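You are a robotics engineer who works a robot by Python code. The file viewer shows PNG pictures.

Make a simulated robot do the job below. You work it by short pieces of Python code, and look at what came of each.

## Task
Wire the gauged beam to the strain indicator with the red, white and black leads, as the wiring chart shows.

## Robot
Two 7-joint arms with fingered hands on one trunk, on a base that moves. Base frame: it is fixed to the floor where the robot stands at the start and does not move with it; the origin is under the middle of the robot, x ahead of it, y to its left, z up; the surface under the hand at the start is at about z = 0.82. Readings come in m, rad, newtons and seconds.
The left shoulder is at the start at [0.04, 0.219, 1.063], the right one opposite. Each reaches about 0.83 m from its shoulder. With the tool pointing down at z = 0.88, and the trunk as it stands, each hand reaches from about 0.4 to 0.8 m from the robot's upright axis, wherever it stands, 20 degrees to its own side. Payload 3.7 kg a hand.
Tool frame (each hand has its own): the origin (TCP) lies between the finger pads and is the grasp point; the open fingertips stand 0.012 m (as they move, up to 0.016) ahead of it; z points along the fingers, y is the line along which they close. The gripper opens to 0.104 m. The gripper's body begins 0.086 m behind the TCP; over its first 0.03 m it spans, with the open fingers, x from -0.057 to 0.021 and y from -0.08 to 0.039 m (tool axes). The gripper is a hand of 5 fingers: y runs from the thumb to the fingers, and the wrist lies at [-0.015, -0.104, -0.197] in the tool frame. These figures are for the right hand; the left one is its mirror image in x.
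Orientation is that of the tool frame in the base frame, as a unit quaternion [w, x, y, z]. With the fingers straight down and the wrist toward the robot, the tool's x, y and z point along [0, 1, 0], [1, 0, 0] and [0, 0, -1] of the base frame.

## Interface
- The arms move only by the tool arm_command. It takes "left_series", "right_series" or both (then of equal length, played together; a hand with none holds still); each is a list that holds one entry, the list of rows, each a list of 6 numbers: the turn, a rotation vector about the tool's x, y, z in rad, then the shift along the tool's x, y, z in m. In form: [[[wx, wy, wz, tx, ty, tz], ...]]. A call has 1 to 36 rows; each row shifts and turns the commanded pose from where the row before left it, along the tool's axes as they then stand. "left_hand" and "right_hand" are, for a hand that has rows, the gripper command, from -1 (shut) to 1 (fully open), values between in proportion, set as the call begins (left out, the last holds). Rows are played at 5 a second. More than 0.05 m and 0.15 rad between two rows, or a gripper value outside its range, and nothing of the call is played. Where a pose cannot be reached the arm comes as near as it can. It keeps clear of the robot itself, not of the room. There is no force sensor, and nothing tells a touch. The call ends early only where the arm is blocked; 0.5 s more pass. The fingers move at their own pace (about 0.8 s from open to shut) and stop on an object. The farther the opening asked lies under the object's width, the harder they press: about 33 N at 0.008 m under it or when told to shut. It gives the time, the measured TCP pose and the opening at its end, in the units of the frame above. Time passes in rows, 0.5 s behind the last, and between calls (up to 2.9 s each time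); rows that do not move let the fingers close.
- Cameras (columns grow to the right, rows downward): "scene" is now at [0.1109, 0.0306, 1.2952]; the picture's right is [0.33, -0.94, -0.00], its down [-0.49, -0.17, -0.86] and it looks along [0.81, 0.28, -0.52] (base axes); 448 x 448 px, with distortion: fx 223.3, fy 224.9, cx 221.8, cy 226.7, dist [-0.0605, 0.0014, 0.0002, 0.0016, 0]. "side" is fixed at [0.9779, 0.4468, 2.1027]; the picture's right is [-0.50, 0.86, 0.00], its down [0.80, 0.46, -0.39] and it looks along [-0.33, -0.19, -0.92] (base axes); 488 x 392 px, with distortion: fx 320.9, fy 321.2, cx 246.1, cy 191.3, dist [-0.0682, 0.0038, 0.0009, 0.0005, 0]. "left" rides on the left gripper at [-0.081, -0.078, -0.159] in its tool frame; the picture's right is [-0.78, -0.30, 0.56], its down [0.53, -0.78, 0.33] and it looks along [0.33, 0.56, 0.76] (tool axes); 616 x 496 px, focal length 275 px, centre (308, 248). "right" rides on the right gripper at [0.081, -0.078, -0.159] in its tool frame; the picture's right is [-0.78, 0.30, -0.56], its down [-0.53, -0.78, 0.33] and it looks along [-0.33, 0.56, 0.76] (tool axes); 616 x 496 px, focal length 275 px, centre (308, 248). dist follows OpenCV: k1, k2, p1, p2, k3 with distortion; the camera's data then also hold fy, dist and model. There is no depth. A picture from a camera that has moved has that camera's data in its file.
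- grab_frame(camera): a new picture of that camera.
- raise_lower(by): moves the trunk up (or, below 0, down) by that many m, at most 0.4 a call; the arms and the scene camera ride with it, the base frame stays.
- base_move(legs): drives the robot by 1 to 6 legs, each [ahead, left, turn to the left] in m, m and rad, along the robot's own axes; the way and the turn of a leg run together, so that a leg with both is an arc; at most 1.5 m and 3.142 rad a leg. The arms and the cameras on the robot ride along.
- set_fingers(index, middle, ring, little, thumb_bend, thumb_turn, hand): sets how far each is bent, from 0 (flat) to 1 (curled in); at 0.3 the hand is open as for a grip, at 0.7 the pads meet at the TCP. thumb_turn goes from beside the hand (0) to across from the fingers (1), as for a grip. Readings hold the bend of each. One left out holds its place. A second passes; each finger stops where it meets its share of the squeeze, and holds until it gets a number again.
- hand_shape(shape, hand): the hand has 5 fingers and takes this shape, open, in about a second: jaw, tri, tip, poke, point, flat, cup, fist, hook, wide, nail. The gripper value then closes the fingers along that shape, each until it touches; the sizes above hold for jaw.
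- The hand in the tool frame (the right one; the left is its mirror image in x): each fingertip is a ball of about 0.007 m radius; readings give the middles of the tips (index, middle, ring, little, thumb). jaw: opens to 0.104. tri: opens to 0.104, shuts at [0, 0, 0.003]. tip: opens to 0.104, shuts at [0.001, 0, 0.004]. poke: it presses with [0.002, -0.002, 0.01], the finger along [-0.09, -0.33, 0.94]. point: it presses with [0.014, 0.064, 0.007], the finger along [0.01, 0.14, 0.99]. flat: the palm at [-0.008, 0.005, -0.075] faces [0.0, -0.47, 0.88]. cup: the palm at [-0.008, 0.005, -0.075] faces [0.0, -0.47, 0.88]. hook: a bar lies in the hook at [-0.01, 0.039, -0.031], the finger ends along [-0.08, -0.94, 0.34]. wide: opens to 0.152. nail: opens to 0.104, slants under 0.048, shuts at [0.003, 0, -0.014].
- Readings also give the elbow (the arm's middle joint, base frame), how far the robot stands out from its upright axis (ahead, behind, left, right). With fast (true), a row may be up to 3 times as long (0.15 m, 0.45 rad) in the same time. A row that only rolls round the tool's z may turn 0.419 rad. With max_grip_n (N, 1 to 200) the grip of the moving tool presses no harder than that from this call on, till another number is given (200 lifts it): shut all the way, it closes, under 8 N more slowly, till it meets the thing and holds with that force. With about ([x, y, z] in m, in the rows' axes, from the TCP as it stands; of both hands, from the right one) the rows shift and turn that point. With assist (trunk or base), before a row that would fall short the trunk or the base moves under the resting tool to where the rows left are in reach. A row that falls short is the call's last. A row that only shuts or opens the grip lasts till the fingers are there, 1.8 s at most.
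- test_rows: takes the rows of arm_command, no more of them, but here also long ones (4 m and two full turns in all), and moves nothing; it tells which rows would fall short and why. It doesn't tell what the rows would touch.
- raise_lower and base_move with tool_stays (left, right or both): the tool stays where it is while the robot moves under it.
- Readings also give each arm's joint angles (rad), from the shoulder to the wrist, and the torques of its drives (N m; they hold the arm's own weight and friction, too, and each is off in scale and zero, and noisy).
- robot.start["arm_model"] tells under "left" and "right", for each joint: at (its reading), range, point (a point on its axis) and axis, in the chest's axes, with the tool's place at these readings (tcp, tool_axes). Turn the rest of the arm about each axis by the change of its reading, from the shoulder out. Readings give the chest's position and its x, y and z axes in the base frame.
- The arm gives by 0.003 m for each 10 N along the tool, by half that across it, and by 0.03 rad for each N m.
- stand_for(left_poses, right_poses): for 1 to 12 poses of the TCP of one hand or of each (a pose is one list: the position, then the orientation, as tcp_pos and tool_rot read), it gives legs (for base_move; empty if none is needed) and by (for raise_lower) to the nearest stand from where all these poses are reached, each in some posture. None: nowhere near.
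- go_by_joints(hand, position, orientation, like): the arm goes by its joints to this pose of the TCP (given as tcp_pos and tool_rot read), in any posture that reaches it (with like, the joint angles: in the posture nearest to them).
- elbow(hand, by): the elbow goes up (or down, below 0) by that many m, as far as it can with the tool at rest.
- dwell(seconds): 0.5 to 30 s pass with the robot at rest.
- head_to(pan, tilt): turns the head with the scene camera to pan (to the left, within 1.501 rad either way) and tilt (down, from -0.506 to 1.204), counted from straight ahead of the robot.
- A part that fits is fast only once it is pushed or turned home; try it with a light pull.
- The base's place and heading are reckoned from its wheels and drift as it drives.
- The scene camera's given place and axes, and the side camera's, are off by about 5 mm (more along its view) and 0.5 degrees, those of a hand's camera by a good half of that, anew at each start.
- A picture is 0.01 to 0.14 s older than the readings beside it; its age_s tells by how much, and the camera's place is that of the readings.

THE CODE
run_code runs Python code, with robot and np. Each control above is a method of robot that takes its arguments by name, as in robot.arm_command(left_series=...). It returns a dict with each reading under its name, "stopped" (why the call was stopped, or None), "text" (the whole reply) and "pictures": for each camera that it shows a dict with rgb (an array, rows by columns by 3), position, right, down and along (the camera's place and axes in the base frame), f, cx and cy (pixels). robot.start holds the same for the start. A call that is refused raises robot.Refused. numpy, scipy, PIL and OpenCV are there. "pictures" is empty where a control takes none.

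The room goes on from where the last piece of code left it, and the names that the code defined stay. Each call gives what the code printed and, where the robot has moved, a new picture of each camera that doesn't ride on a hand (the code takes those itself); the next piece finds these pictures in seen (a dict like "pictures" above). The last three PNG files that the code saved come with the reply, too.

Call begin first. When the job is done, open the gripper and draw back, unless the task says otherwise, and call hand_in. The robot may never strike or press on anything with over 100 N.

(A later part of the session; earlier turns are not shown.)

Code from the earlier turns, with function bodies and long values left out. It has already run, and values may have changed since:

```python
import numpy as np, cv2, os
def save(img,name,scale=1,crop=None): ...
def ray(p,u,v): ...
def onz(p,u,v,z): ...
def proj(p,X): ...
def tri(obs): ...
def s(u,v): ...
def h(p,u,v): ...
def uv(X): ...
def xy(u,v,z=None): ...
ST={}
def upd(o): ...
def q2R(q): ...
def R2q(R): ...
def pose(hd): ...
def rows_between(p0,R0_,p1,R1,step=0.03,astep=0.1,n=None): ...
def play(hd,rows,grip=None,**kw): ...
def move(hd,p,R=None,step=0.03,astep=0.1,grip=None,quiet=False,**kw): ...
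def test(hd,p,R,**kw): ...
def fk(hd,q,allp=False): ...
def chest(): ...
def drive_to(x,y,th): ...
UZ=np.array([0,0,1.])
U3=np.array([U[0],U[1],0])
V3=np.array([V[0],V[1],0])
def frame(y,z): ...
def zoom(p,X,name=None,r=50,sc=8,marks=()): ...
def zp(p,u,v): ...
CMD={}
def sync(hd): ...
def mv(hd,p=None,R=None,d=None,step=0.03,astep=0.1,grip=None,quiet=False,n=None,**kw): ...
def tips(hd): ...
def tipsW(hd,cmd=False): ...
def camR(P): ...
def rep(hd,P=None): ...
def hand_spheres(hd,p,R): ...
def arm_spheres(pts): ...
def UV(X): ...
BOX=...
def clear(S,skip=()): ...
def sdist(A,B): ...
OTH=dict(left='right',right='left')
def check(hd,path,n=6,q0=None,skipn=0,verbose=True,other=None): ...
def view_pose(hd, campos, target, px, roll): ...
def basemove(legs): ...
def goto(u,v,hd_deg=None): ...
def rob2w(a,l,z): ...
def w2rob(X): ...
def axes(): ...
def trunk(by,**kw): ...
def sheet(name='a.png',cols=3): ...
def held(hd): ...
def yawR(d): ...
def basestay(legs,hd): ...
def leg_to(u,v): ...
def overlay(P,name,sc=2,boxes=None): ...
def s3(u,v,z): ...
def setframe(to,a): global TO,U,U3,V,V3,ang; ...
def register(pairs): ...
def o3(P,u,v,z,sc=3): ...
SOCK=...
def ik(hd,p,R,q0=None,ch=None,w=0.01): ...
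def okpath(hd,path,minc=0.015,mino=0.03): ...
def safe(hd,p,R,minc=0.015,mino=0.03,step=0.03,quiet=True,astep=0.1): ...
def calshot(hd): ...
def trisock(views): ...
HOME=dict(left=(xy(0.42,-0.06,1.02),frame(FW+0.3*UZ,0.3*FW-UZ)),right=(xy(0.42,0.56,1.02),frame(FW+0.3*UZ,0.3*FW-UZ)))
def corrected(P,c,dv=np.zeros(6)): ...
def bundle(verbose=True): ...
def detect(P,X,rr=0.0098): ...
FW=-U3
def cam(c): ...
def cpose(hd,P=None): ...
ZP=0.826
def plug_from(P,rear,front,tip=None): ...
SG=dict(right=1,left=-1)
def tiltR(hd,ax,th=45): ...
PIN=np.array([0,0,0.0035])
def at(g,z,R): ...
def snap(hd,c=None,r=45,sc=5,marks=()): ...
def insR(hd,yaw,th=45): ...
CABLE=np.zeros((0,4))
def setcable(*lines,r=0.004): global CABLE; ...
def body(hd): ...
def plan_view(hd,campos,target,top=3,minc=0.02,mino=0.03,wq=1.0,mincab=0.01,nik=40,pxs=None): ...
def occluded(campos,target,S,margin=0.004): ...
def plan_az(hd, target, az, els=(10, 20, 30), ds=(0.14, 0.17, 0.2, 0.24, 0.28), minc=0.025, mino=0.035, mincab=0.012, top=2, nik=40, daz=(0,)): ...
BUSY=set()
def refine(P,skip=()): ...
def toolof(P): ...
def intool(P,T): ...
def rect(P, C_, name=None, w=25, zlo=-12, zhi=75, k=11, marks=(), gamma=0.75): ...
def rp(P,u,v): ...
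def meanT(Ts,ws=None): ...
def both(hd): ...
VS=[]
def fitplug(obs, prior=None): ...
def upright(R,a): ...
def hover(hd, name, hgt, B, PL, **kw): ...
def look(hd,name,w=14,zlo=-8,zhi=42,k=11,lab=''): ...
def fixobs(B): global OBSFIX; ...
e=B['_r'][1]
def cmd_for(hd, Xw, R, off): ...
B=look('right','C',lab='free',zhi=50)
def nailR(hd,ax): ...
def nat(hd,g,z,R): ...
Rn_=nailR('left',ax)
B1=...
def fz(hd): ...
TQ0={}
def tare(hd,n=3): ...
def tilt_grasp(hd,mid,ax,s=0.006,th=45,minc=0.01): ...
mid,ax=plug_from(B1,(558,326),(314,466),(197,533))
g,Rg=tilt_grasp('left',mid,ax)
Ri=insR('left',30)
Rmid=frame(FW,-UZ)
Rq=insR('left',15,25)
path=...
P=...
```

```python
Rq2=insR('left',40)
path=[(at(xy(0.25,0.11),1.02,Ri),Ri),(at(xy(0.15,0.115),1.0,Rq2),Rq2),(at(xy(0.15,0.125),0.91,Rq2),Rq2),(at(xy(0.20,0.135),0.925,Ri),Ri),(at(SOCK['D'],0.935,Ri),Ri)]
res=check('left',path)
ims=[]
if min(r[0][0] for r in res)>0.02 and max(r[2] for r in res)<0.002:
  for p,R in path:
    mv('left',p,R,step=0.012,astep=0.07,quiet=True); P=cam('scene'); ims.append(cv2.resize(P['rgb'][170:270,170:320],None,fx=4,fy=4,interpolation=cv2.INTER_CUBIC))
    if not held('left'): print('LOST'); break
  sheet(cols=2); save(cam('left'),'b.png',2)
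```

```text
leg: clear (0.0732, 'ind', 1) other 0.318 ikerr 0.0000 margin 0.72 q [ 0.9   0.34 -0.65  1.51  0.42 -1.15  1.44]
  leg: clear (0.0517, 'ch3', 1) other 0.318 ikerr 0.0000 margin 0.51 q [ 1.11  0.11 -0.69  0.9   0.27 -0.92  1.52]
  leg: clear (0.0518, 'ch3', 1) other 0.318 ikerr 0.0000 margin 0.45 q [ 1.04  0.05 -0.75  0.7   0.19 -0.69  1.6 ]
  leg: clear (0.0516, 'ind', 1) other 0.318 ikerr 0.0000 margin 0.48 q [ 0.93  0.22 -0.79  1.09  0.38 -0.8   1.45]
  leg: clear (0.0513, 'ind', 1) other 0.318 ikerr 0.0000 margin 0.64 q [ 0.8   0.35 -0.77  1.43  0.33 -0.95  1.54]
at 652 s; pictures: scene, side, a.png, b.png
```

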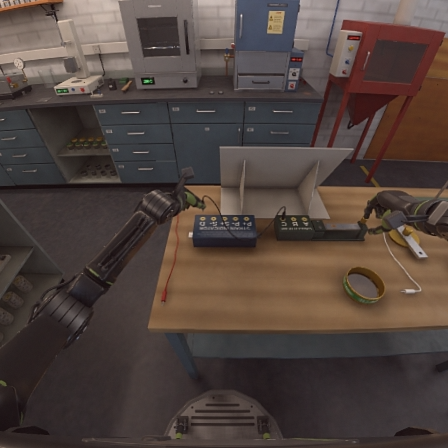

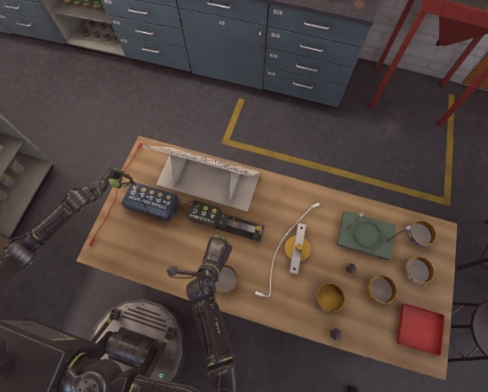

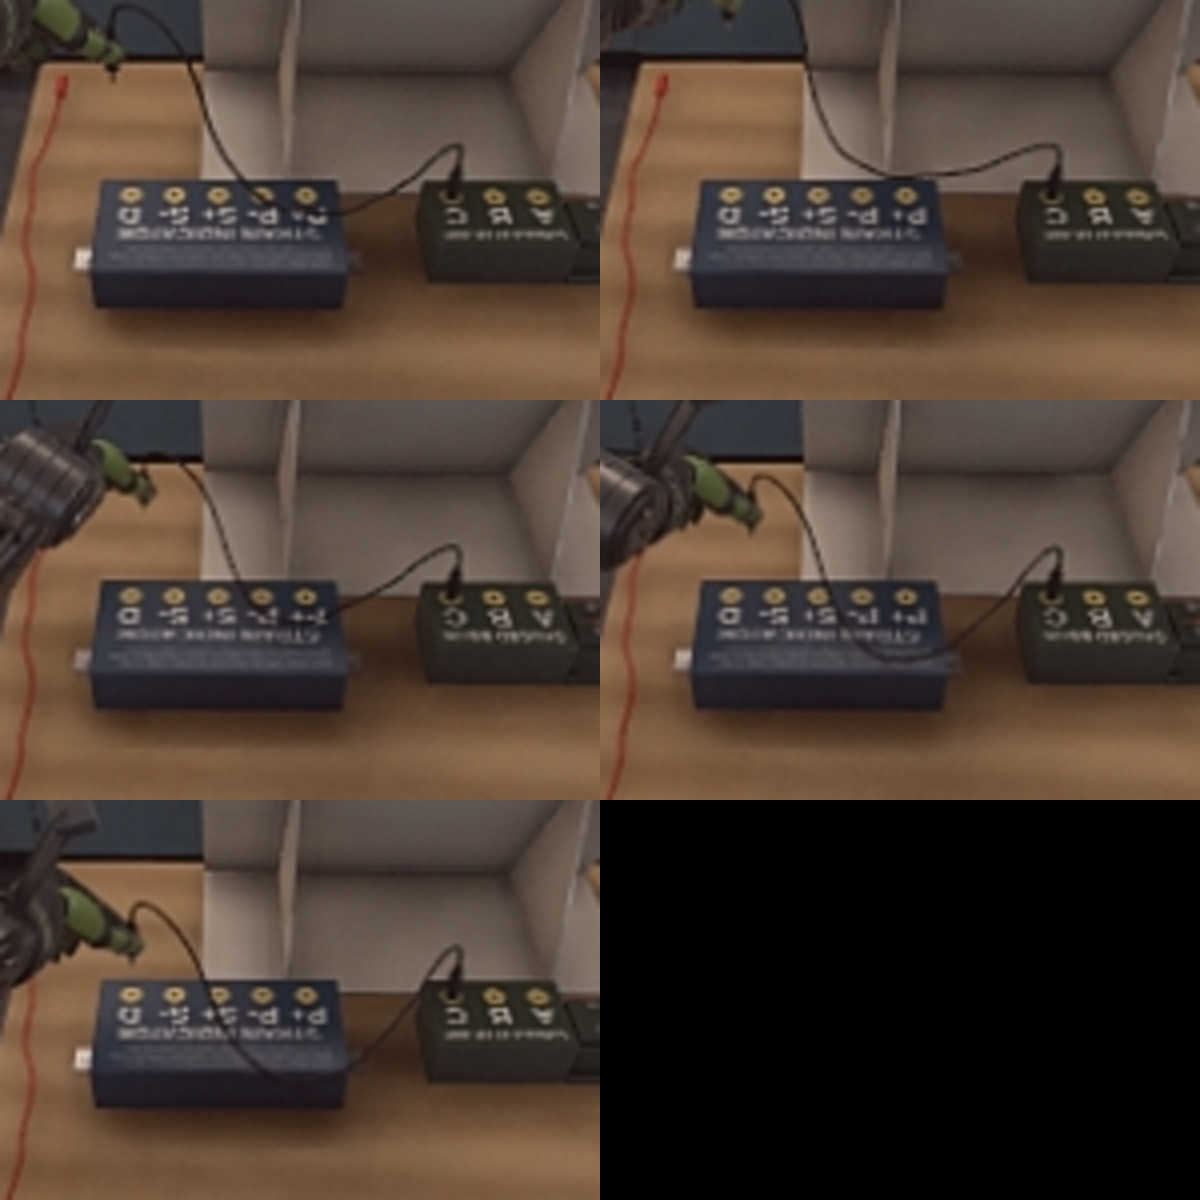

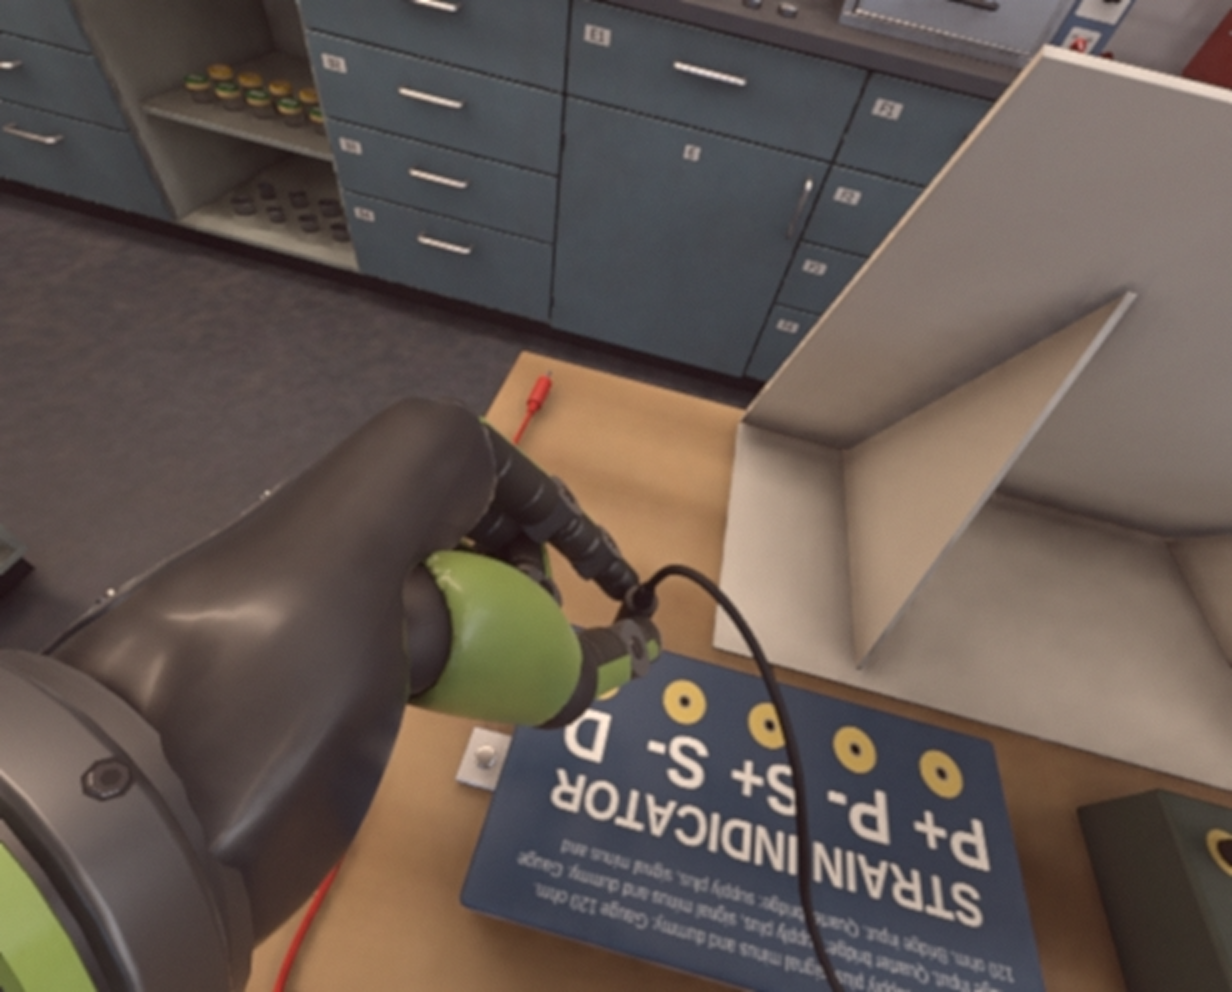

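```python
setcable([(0.254,0.122,0.96),(0.255,0.145,0.99),(0.275,0.18,0.95),(0.32,0.22,0.895),(0.35,0.27,0.868),(0.34,0.32,0.87),(0.29,0.37,0.92),(0.258,0.395,0.935)])
tg=SOCK['D']+0.02*UZ
G=plan_az('right',tg,-12,els=(14,20),daz=(-8,0,8),top=4,minc=0.02)
```

```text
az -12 el 14 d 0.14 tcp [0.229 0.264 0.918] px (0.8, -0.5) margin 0.59 (0.0298, 'ind', 1) other 0.065 turn 0.70
az -4 el 14 d 0.14 tcp [0.249 0.266 0.919] px (0.8, -0.5) margin 0.52 (0.0306, 'ind', 1) other 0.055 turn 0.72
az -12 el 14 d 0.14 tcp [0.215 0.242 0.921] px (0.6, -0.4) margin 0.58 (0.0252, 'gl2', 0) other 0.061 turn 0.75
az -20 el 14 d 0.14 tcp [0.199 0.236 0.918] px (0.6, -0.4) margin 0.62 (0.0221, 'gl2', 1) other 0.063 turn 0.76
at 652 s; pictures: none, as the robot has not moved
```

```python
_check=check
def okpath(hd,path,minc=0.015,mino=0.03):
    Bo=body(OTH[hd])
    if len(CABLE): Bo=np.vstack([Bo,CABLE-[0,0,0,mino-0.004]])
    res=check(hd,path,verbose=False,other=Bo,n=8)
    return min(r[0][0] for r in res)>minc and min(r[1] for r in res)>mino and max(r[2] for r in res)<0.002
VIEW=G[1][1:3]
print(safe('right',VIEW[0]+0.05*UZ+0.02*U3,VIEW[1]) and safe('right',*VIEW))
def three(hd,name,yaws,hgt=0.935,w=20):
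    global VS,ims
    VS=[];ims=[]
    for yw in yaws:
        R_=insR(hd,yw); p=at(SOCK[name],hgt,R_); r=check(hd,[(p,R_)],verbose=False,n=3)[0]
        if r[0][0]<0.012 or r[1]<0.015 or r[2]>0.002: print('skip yaw',yw,r[:4]); continue
        mv(hd,p,R_,astep=0.06,quiet=True); B=both(hd); VS.append(B)
        ims.append(rect(B,SOCK[name],w=w,marks=[B['T'][0]+B['T'][1]@PIN],zhi=80))
    sheet()
mv('left',grip=-1,max_grip_n=8,n=2,quiet=True)
three('left','D',[50,-15,25]); save(VS[-1],'b.png',1.5)
```

```text
True
  refine left [0.1 1.5 0.3] {'S-': [0.0, -0.0], 'P-': [0.0, 0.1]}
  refine right [0.8 0.  0.5] {'S-': [-0.1, -0.0], 'S+': [0.0, 0.1], 'P-': [0.1, 0.0], 'P+': [0.0, -0.1]}
  tool-cmd (u,v,z) mm [-1.4  1.4  0.6] [-0.14 -0.1   0.24] tips [[-1.1, 9.5, 5.7], [0.3, -10.3, 3.2]]
  refine left [ 0.6  0.8 -0.4] {'S+': [0.3, -0.2], 'P-': [-0.1, 0.1], 'P+': [-0.1, 0.2]}
  refine right [ 0.8 -0.1  0.5] {'S-': [-0.1, -0.0], 'S+': [0.0, 0.1], 'P-': [0.1, 0.1], 'P+': [0.0, -0.1]}
  tool-cmd (u,v,z) mm [-0.6  2.   0.9] [ 0.19 -0.18 -0.09] tips [[-1.1, 9.5, 5.7], [0.3, -10.3, 3.2]]
  refine left [-0.  -0.3 -0.7] {'S-': [0.1, 0.0], 'P-': [0.0, 0.0], 'P+': [-0.2, -0.0]}
  refine right [0.8 0.  0.5] {'S-': [-0.1, -0.0], 'S+': [0.0, 0.0], 'P-': [0.1, 0.0]}
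  tool-cmd (u,v,z) mm [-1.   0.5  0.7] [0.07 0.35 0.35] tips [[-1.1, 9.5, 5.7], [0.3, -10.3, 3.2]]
at 666 s; pictures: scene, side, a.png, b.png
```

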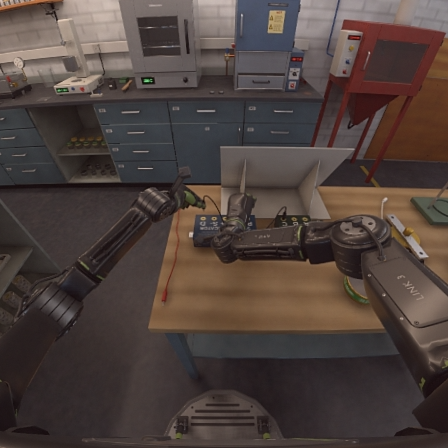

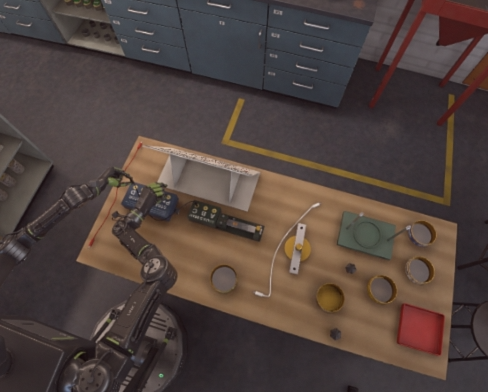

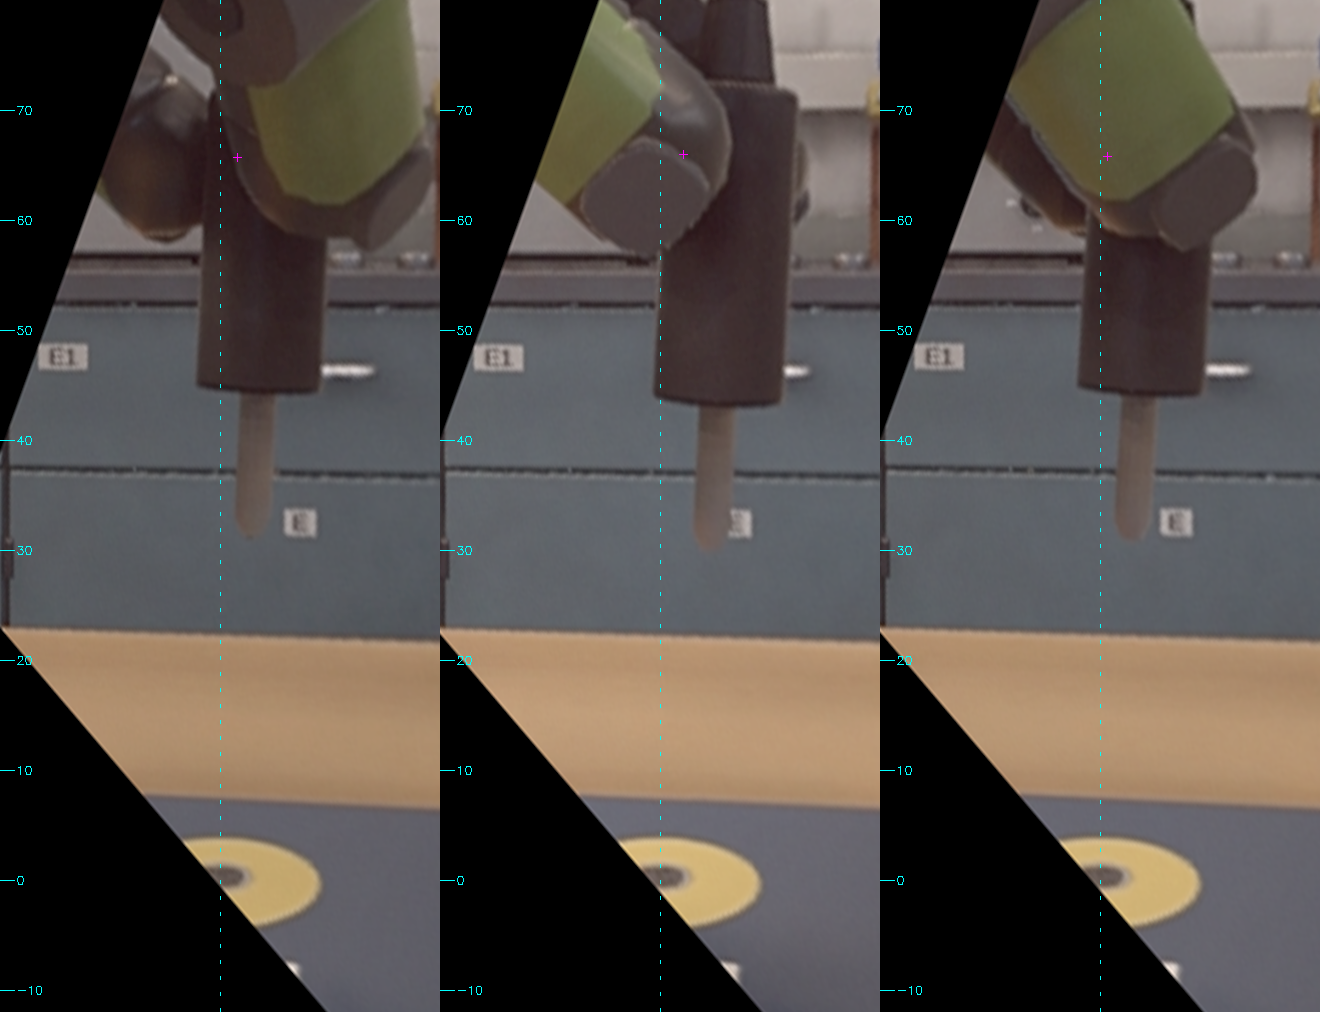

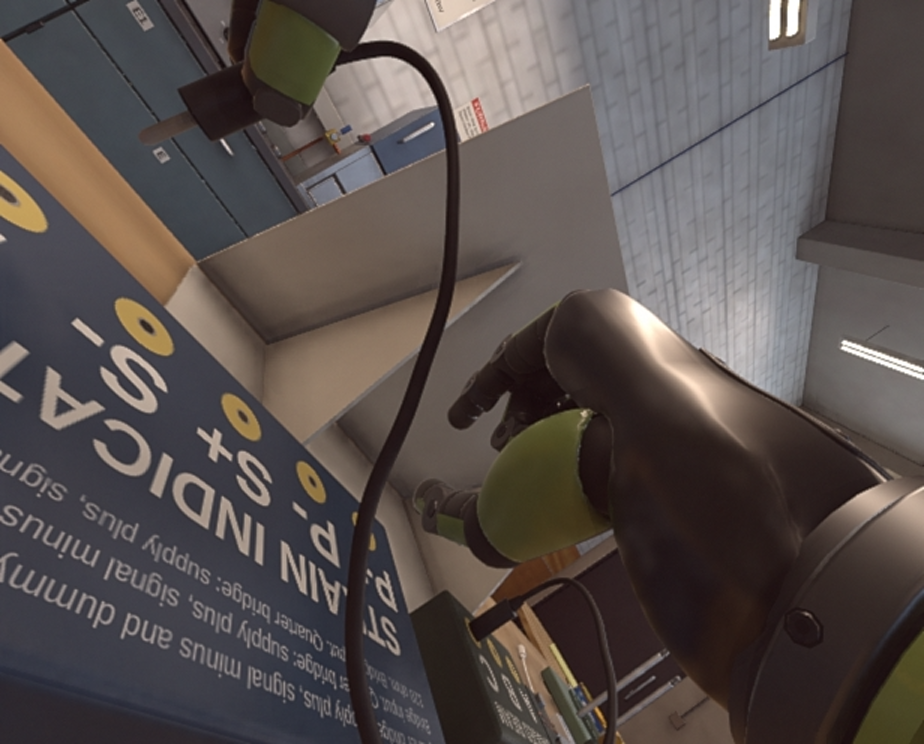

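```python
PL=fitplug([(VS[0],(253,537),(259,387),-2.7),(VS[1],(271,552),(277.5,398),-2.8),(VS[2],(252,541),(261,389),-3.2)])
mv('right',d=-0.012*V3+0.008*U3,quiet=True)
hover('left','D',0.008,VS[2],PL,step=0.006,astep=0.03)
def aim(hd,name):
    global B,e
    B=both(hd); p,R=B['T']; fixobs(B)
    rect(B,SOCK[name],'a.png',w=25,zhi=55,k=14,marks=[p+R@PL[0],p+R@(PL[0]-0.014*PL[1])]); e=B['_r'][1]; print('tip - socket (u,v,z)',uv(p+R@PL[0])-uv(SOCK[name]),'axis',R@PL[1])
aim('left','D')
```

```text
tip in tool [23.4  0.3 30.5] axis [0.7466 0.0073 0.6653] res [-0.1  1.   0.2  0.8 -0.2 -0.  -1.3  0.2 -1.2 -0.1  0.1  0.3 -0.1  0.5  0.3]
left cmd [ 0.7114 -0.2552  0.9149] err mm [-2.2  0.2  0.5] deg [-0.3  0.1  0.1] w 0.0036
  refine left [0.1 0.3 1. ] {'S-': [0.0, -0.1], 'P-': [-0.3, -0.1], 'P+': [0.3, 0.2]}
  refine right [0.5 0.2 0.1] {'D': [-0.1, 0.1], 'S-': [-0.1, -0.1], 'S+': [0.0, 0.0], 'P-': [0.1, 0.0], 'P+': [0.1, -0.1]}
  tool-cmd (u,v,z) mm [-1.1  0.6  0.6] [-0.21  0.26  0.16] tips [[-1.1, 9.5, 5.7], [0.3, -10.3, 3.2]]
tip - socket (u,v,z) [-0.0001 -0.0001  0.0079] axis [ 0.0012 -0.0052 -1.    ]
at 668 s; pictures: scene, side, a.png
```

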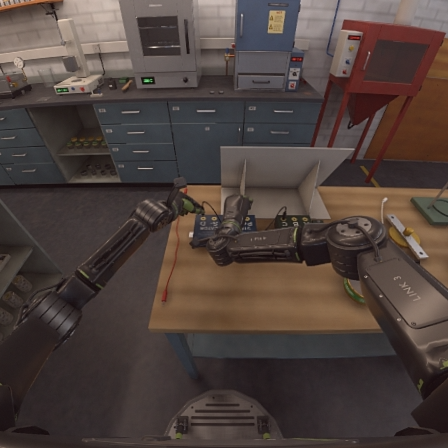

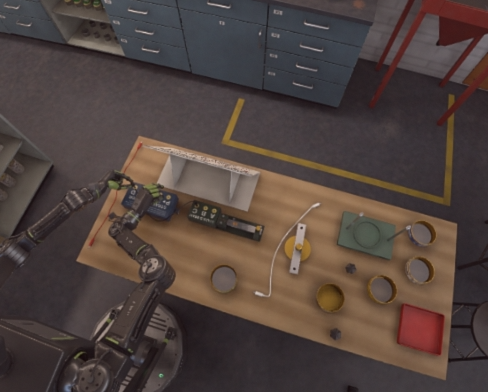

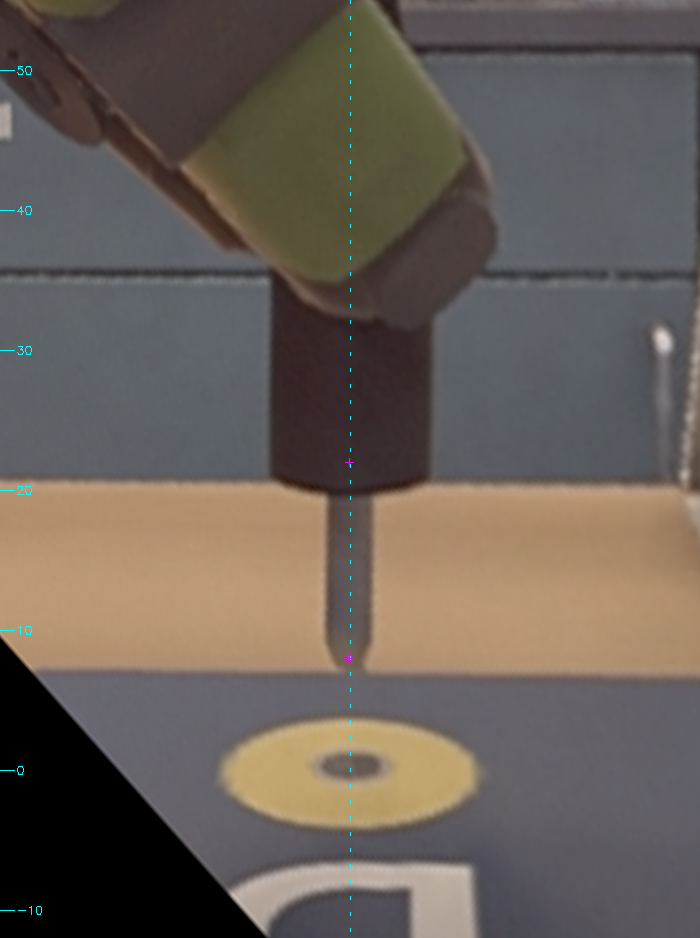

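```python
def backdir(hd):
    b=-CMD[hd][1][:,2].copy(); b[2]=0; return b/np.linalg.norm(b)
def look(hd,name,w=14,zlo=-8,zhi=50,k=11,lab=''):
    B=cam(OTH[hd]); B=corrected(B,np.zeros(7),OBSFIX(B)); img=rect(B,SOCK[name],w=w,zlo=zlo,zhi=zhi,k=k); f=fz(hd)
    cv2.putText(img,lab+' F=%.0f'%f[2],(45,14),0,0.5,(255,255,0),1); ims.append(img)
    p,R=pose(hd); print(lab,'err uvz',np.round(np.array([U3,V3,UZ])@(p-CMD[hd][0])*1000,1),'tips',np.round(tips(hd)[[0,4]]*1000,1).tolist(),'F',np.round(f,1)); return f
def stage1(hd,name,h0,lat=0.0):
    global ims
    ims=[]; hgt=h0; comp=0
    mv(hd,d=lat*e-(h0-0.003)*UZ,step=0.003,quiet=True); hgt=0.003; tare(hd)
    for dz in [0.002,0.002,0.002,0.002,0.002,0.002,0.0015]:
        mv(hd,d=-dz*UZ,quiet=True); hgt-=dz; f=look(hd,name,lab='%.1f'%(hgt*1000),zhi=42)
        if f[2]>5 or not held(hd): break
        c_=0.00028*max(f[2],0)
        if c_>comp+0.0003: mv(hd,d=(c_-comp)*backdir(hd),quiet=True); comp=c_
    sheet(cols=4)
stage1('left','D',0.0075)
```

```text
1.0 err uvz [-2.6  0.7  1.2] tips [[-1.1, 9.5, 5.7], [0.3, -10.3, 3.2]] F [ 1.3 -0.2  0.5]
-1.0 err uvz [-2.1  0.1  2.4] tips [[-1.1, 9.5, 5.7], [0.3, -10.3, 3.2]] F [-1.5  0.5 -0.7]
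-3.0 err uvz [-1.1  1.4  1.5] tips [[-1.1, 9.5, 5.7], [0.3, -10.3, 3.2]] F [ 0.6 -0.7  0.7]
-5.0 err uvz [-1.5  0.6  2.1] tips [[-1.1, 9.5, 5.7], [0.3, -10.3, 3.2]] F [-1.7  0.6  0.9]
-7.0 err uvz [-0.9  1.8  1.8] tips [[-1.1, 9.5, 5.7], [-0.2, -9.7, 2.8]] F [-0.7  0.   2.7]
-9.0 err uvz [ 0.4 -0.6  2.1] tips [[-1.7, 10.3, 4.9], [-0.6, -8.7, 2.5]] F [ 2.  -1.8  4.4]
-10.5 err uvz [-0.9 -0.4  1.5] tips [[-1.0, 10.2, 5.3], [-1.2, -9.7, 2.9]] F [ 0.9 -1.3  3.3]
at 675 s; pictures: scene, side, a.png
```

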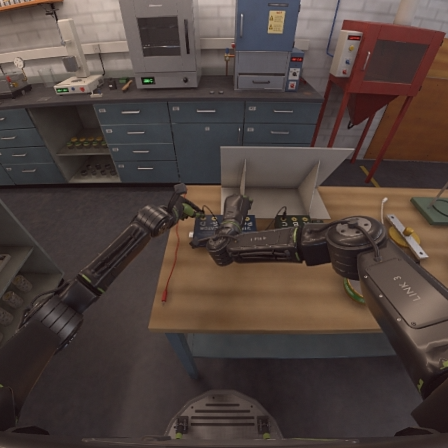

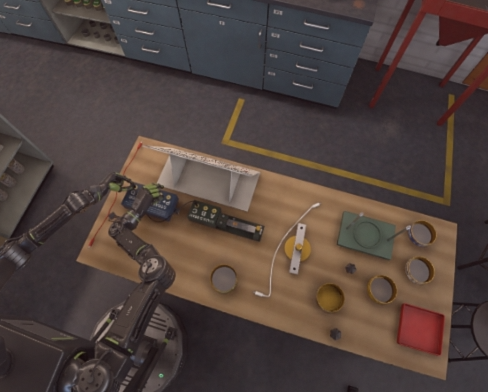

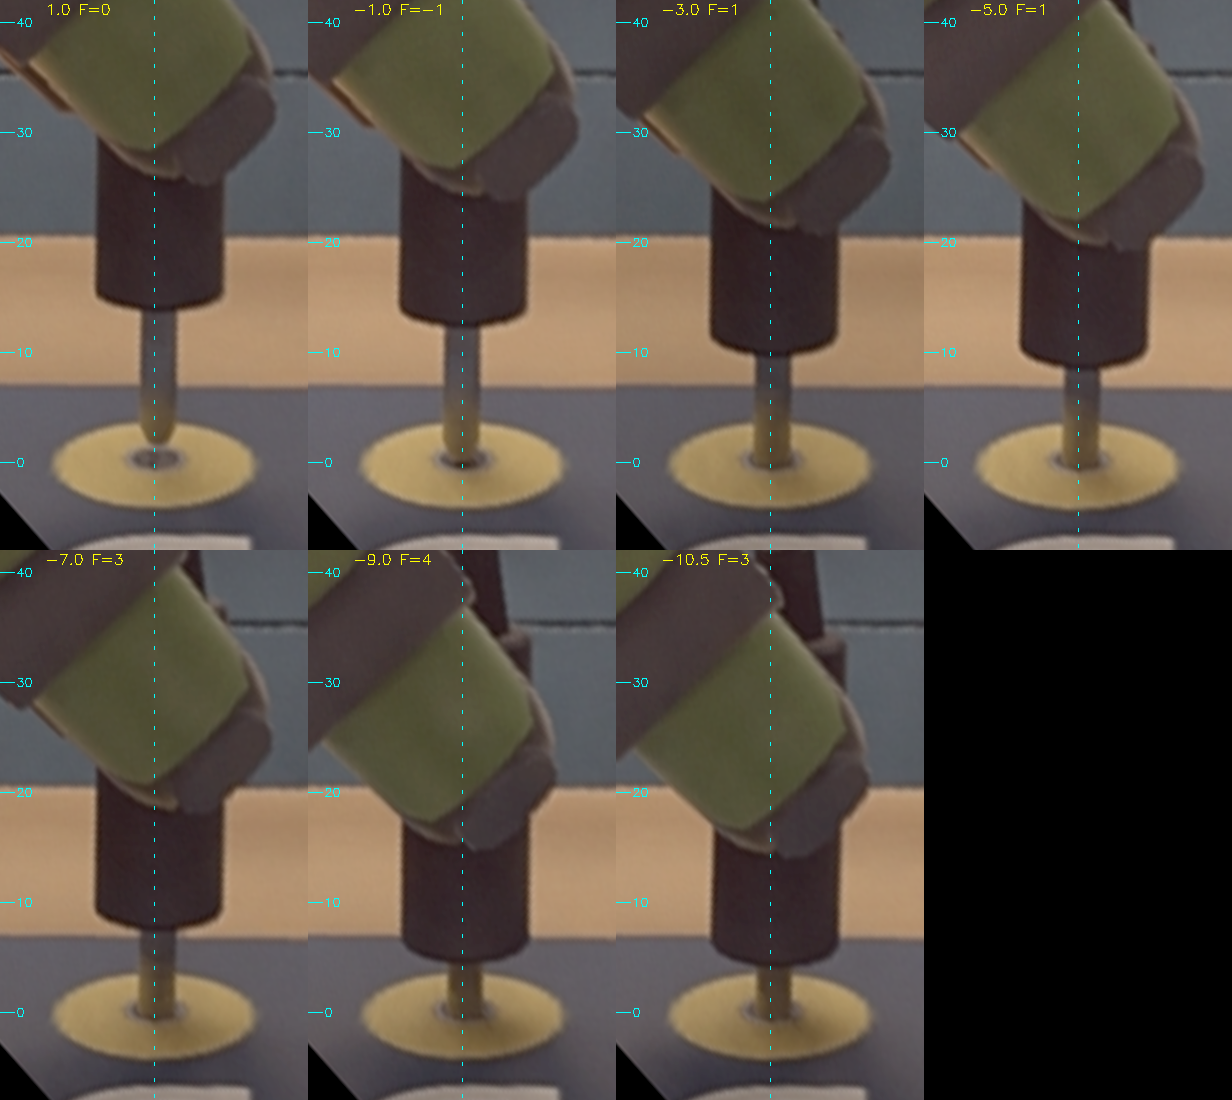

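```python
def pinch_mid(hd): return np.array([SG[hd]*0.0012,-0.0008,0.0037])
def regrip(hd,name,hb=0.0405):
    global ims,B
    ims=[]
    mv(hd,d=0.0015*UZ,quiet=True); mv(hd,grip=-0.62,n=3,quiet=True)
    p,R=pose(hd); mv(hd,d=SOCK[name]+hb*UZ-(p+R@pinch_mid(hd)),step=0.004,quiet=True)
    B=both(hd); p,R=B['T']; d=SOCK[name]+hb*UZ-(p+R@pinch_mid(hd)); print('  centring',np.round(np.array([U3,V3,UZ])@d*1000,1)); mv(hd,d=d,quiet=True)
    fixobs(B); tare(hd); look(hd,name,lab='open')
    mv(hd,grip=-1,max_grip_n=12,n=5,quiet=True); look(hd,name,lab='shut')
def stage2(hd,name,steps=(3,3,3,2,2,2,2,1.5),fmax=17):
    global comp,pushed
    for dz in steps:
        mv(hd,d=-dz/1000*UZ,quiet=True); pushed+=dz; f=fz(hd); c_=0.00028*max(f[2],0)
        mv(hd,d=(c_-comp)*backdir(hd),quiet=True); comp=c_
        f=look(hd,name,lab='-%.1f'%pushed)
        if f[2]>fmax or np.hypot(f[0],f[1])>9: break
    sheet(cols=5)
regrip('left','D'); comp=0; pushed=0; stage2('left','D')
```

```text
refine left [-0.   0.7  0.6] {'S-': [0.1, -0.0], 'S+': [-0.0, -0.1], 'P-': [-0.3, -0.1], 'P+': [0.2, 0.2]}
  refine right [0.6 0.2 0.1] {'S-': [-0.1, 0.0], 'S+': [0.1, 0.1], 'P+': [0.1, -0.1]}
  tool-cmd (u,v,z) mm [-0.2  1.1  0.8] [-0.1   0.2   0.14] tips [[0.3, 16.5, 3.5], [0.3, -17.7, 2.7]]
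  centring [ 0.2  1.  -0.1]
open err uvz [-0.7  0.5 -0.1] tips [[0.3, 16.5, 3.5], [0.3, -17.7, 2.7]] F [-0.8  0.2 -0.7]
shut err uvz [-2.2 -0.1  1.1] tips [[-0.8, 6.9, 4.7], [-0.5, -9.1, 3.8]] F [ 0.8 -0.4  1.5]
-3.0 err uvz [-0.9  1.4  4. ] tips [[-1.5, 5.6, 4.9], [-0.5, -9.1, 3.8]] F [ 1.5 -0.6  4.7]
-6.0 err uvz [-2.6  2.3  6.3] tips [[-1.5, 5.6, 4.9], [-0.5, -8.6, 4.4]] F [-0.6  0.5  5.6]
-9.0 err uvz [-2.3  0.9  8.6] tips [[-1.5, 5.6, 4.9], [-0.5, -8.6, 4.4]] F [ 0.7 -0.4  9.3]
-11.0 err uvz [-1.3  1.6  8.5] tips [[-1.5, 5.6, 4.9], [-2.7, -9.0, 4.3]] F [ 2.7 -2.  11. ]
-13.0 err uvz [-1.8  1.9 10. ] tips [[-1.5, 5.6, 4.9], [-2.7, -9.0, 4.3]] F [ 1.4 -1.  11.7]
-15.0 err uvz [-2.2 -0.1  8.3] tips [[-1.5, 5.6, 4.9], [-2.7, -9.0, 4.3]] F [ 1.3 -0.6  9.4]
-17.0 err uvz [-1.5  0.1  8.5] tips [[-1.5, 5.6, 4.9], [-2.7, -9.0, 4.3]] F [ 0.3 -1.2 11.2]
-18.5 err uvz [-2.8 -0.1 10.3] tips [[-1.5, 5.6, 4.9], [-2.7, -9.0, 4.3]] F [-1.1  0.1 13. ]
at 688 s; pictures: scene, side, a.png
```

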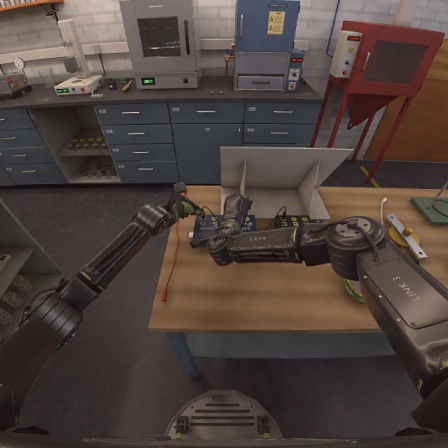

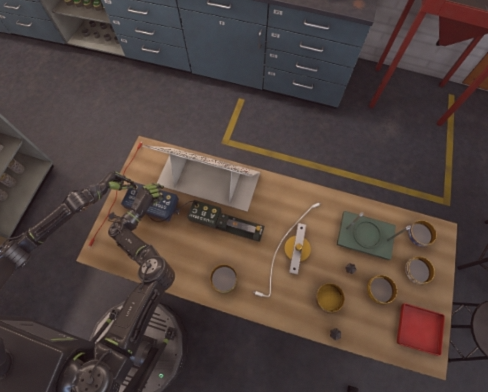

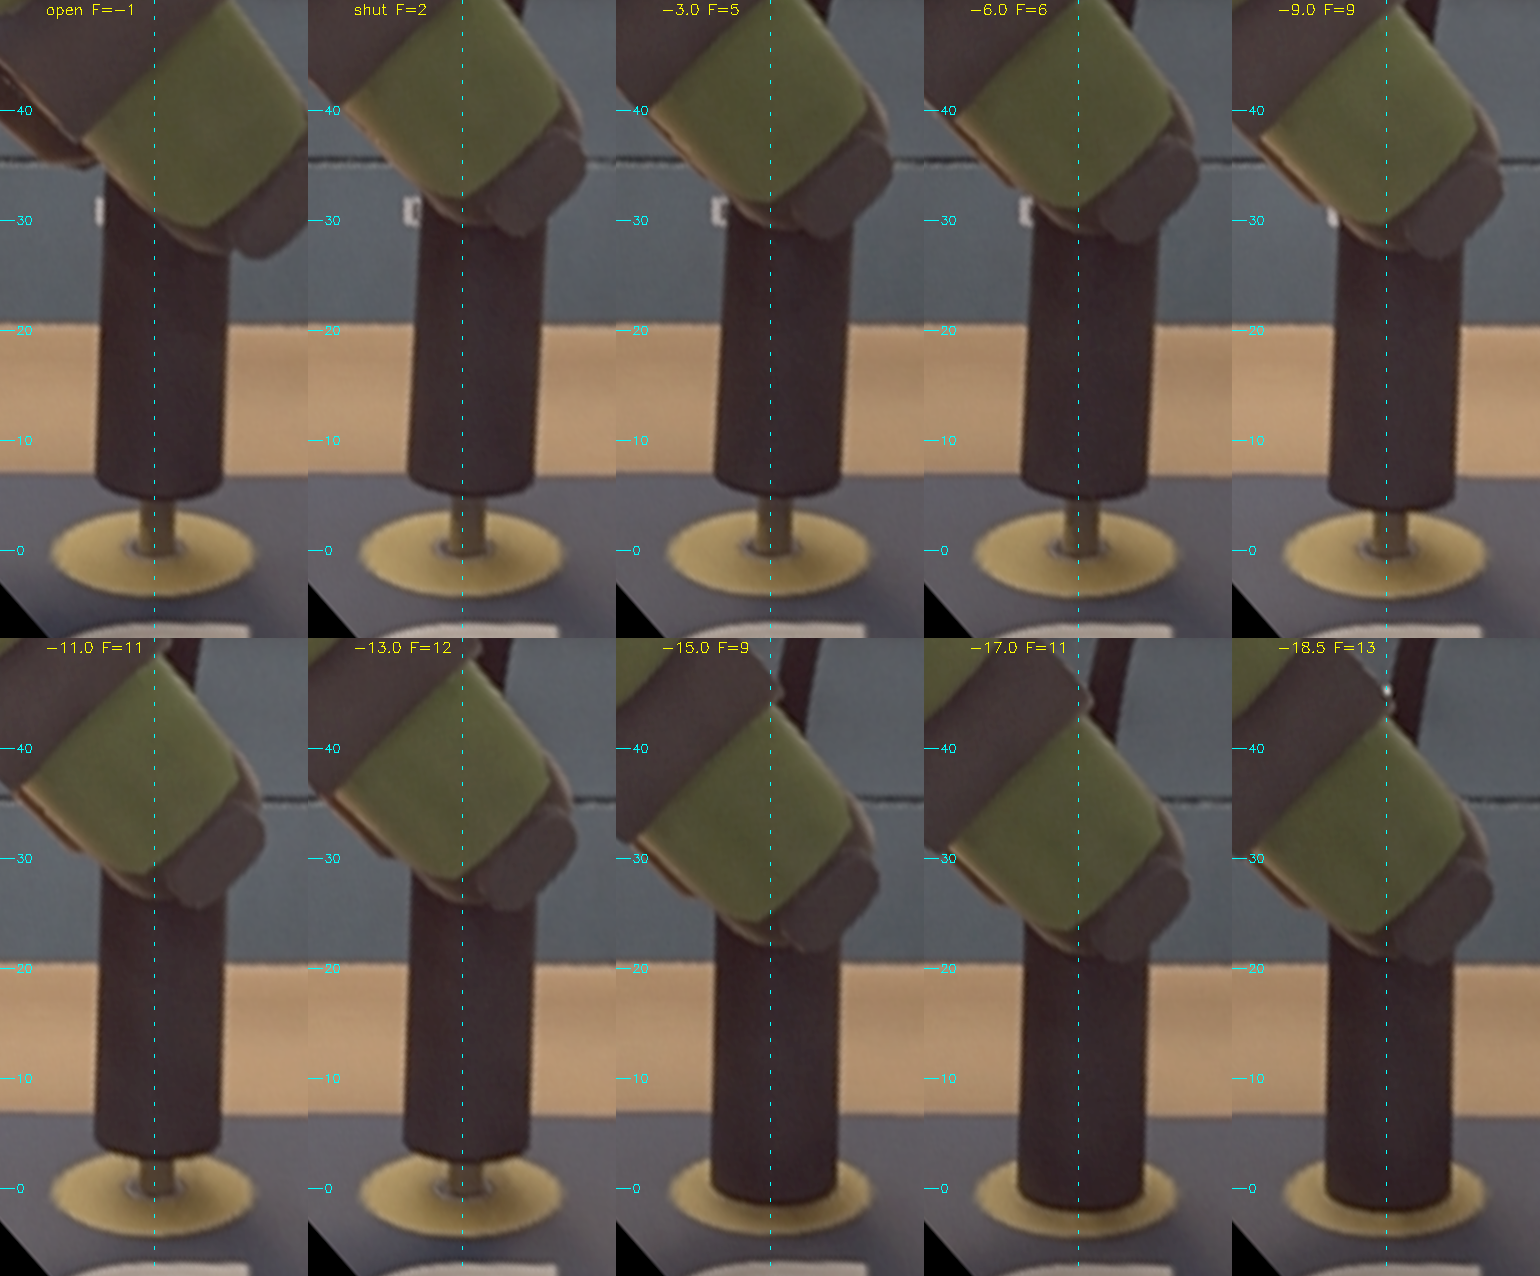

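```python
def finish(hd,name,extra=0.003):
    global ims,comp
    ims=[]; bk=backdir(hd)
    if extra: mv(hd,d=-extra*UZ+0.3*extra*bk,quiet=True); comp+=0.3*extra
    f=look(hd,name,lab='firm')
    for i in range(4):
        f=fz(hd); dz=np.clip(f[2],0,12)/1500
        if f[2]<1.2: break
        c_=comp*min(1,dz*1500/max(f[2],1)); mv(hd,d=dz*UZ-c_*bk,step=0.003,quiet=True); comp-=c_
    mv(hd,d=0.0025*UZ-comp*bk,quiet=True); comp=0; look(hd,name,lab='pull')
    mv(hd,d=-0.0095*UZ+0.0022*bk,step=0.003,quiet=True); look(hd,name,lab='press')
    mv(hd,d=0.007*UZ-0.0022*bk,step=0.003,quiet=True)
    mv(hd,grip=-0.6,n=3,quiet=True)
    mv(hd,d=0.03*bk+0.015*UZ,step=0.01,quiet=True); look(hd,name,lab='free'); sheet(cols=4)
    BUSY.add(name); u_,v_,_=uv(SOCK[name]); BOX['plug'+name]=([u_-.006,v_-.006,0.87],[u_+.006,v_+.006,0.915])
finish('left','D')
mv('left',d=0.04*UZ+0.04*U3-0.04*V3,quiet=True)
mv('right',d=0.06*UZ+0.03*U3+0.02*V3,quiet=True); setcable()
print(safe('left',*HOME['left']),safe('right',*HOME['right']))
save(cam('scene'),'c.png',5,(150,150,448,330))
```

```text
firm err uvz [-3.2  0.4 13. ] tips [[-1.5, 5.6, 4.9], [-2.5, -8.7, 4.2]] F [ 2.1 -0.8 16.9]
pull err uvz [-0.7 -1.8 -2.7] tips [[-1.5, 5.6, 4.9], [-0.4, -8.3, 3.6]] F [-0.3 -1.2 -2.3]
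press err uvz [-1.1  0.3  6.5] tips [[-1.5, 5.6, 4.9], [-0.2, -9.9, 4.7]] F [ 3.6 -3.2  9.4]
free err uvz [-1.1  1.4  1.2] tips [[0.2, 18.1, 2.9], [0.4, -18.6, 2.9]] F [-0.   0.7  0.4]
True True
at 704 s; pictures: scene, side, a.png, c.png
```

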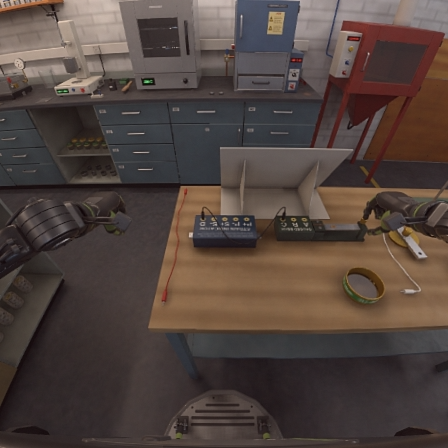

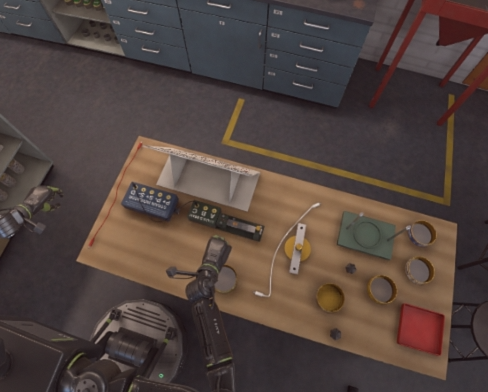

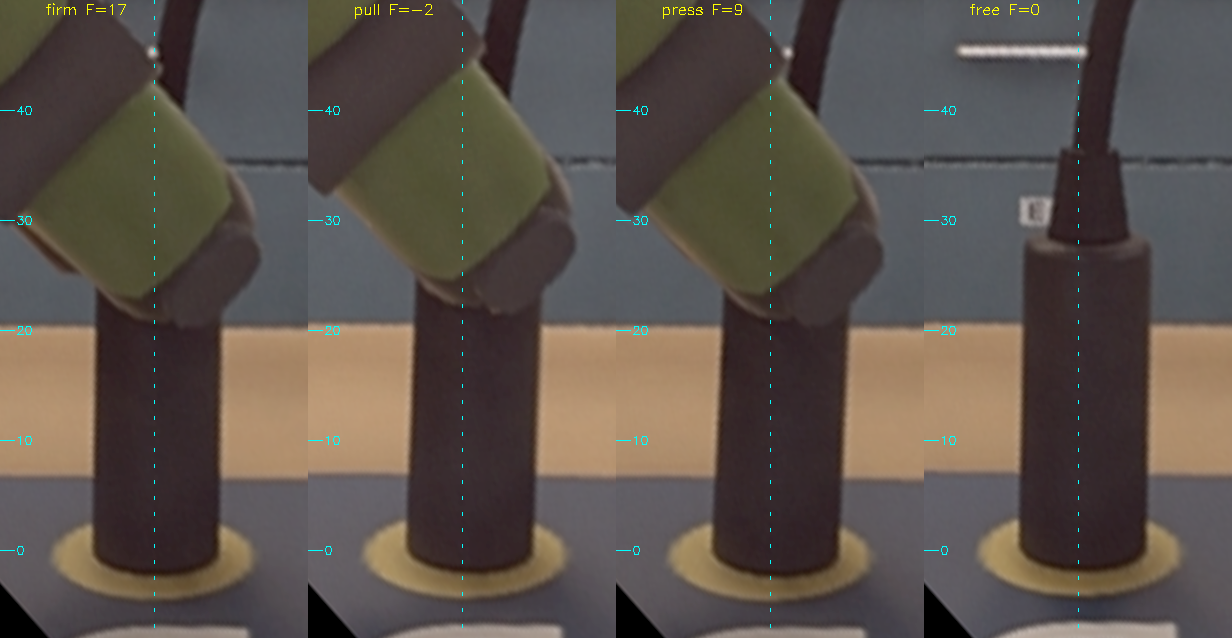

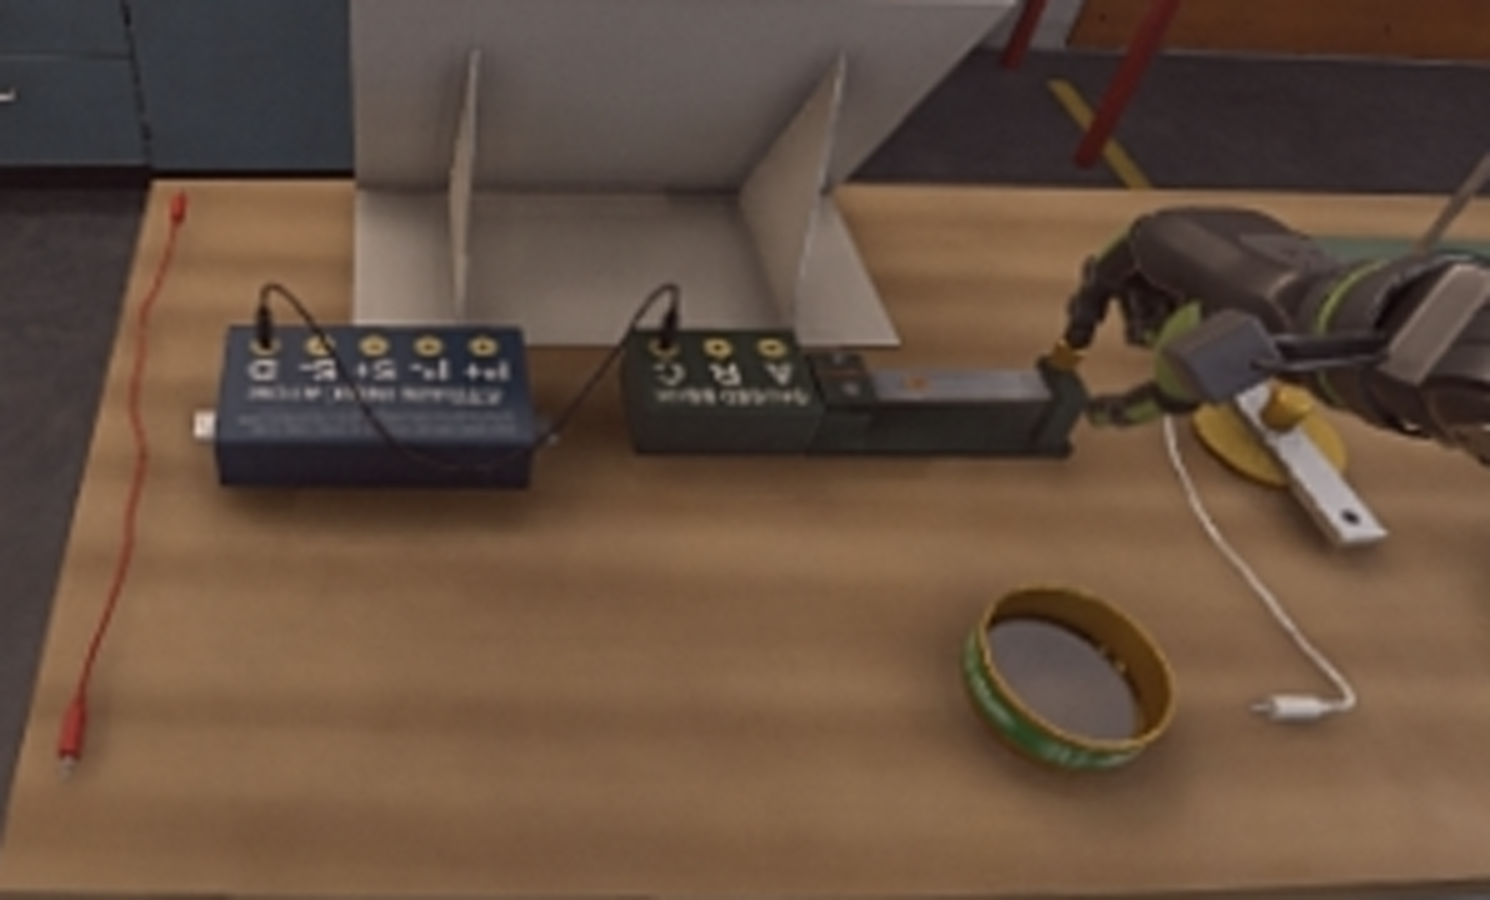

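```python
BLACK=[(0.254,0.122,0.905),(0.258,0.13,0.935),(0.28,0.16,0.93),(0.33,0.21,0.885),(0.365,0.26,0.86),(0.35,0.31,0.865),(0.29,0.37,0.92),(0.258,0.395,0.935),(0.254,0.4,0.905)]
setcable(BLACK)
upd(robot.hand_shape(shape='nail',hand='right')); mv('right',grip=-0.5,n=4,quiet=True)
pb=xy(0.516,0.75,ZP); Rv=frame(yawR(-15)@FW,-UZ)
print(safe('right',pb+0.05*V3+0.10*UZ+0.02*U3,Rv)); print(ST['right_joint angles'],uv(ST['right_elbow']),clear(body('right')))
B1=cam('right'); zoom(B1,pb,'a.png',r=50,marks=[pb]); save(B1,'b.png',2)
```

```text
True
[1.709, 1.789, -1.923, 1.623, 1.421, -0.717, 0.18] [0.9223 0.7297 1.1876] (0.0359, 'ladder', 21)
a.png origin 145 235 scale 8
at 711 s; pictures: scene, side, a.png, b.png
```

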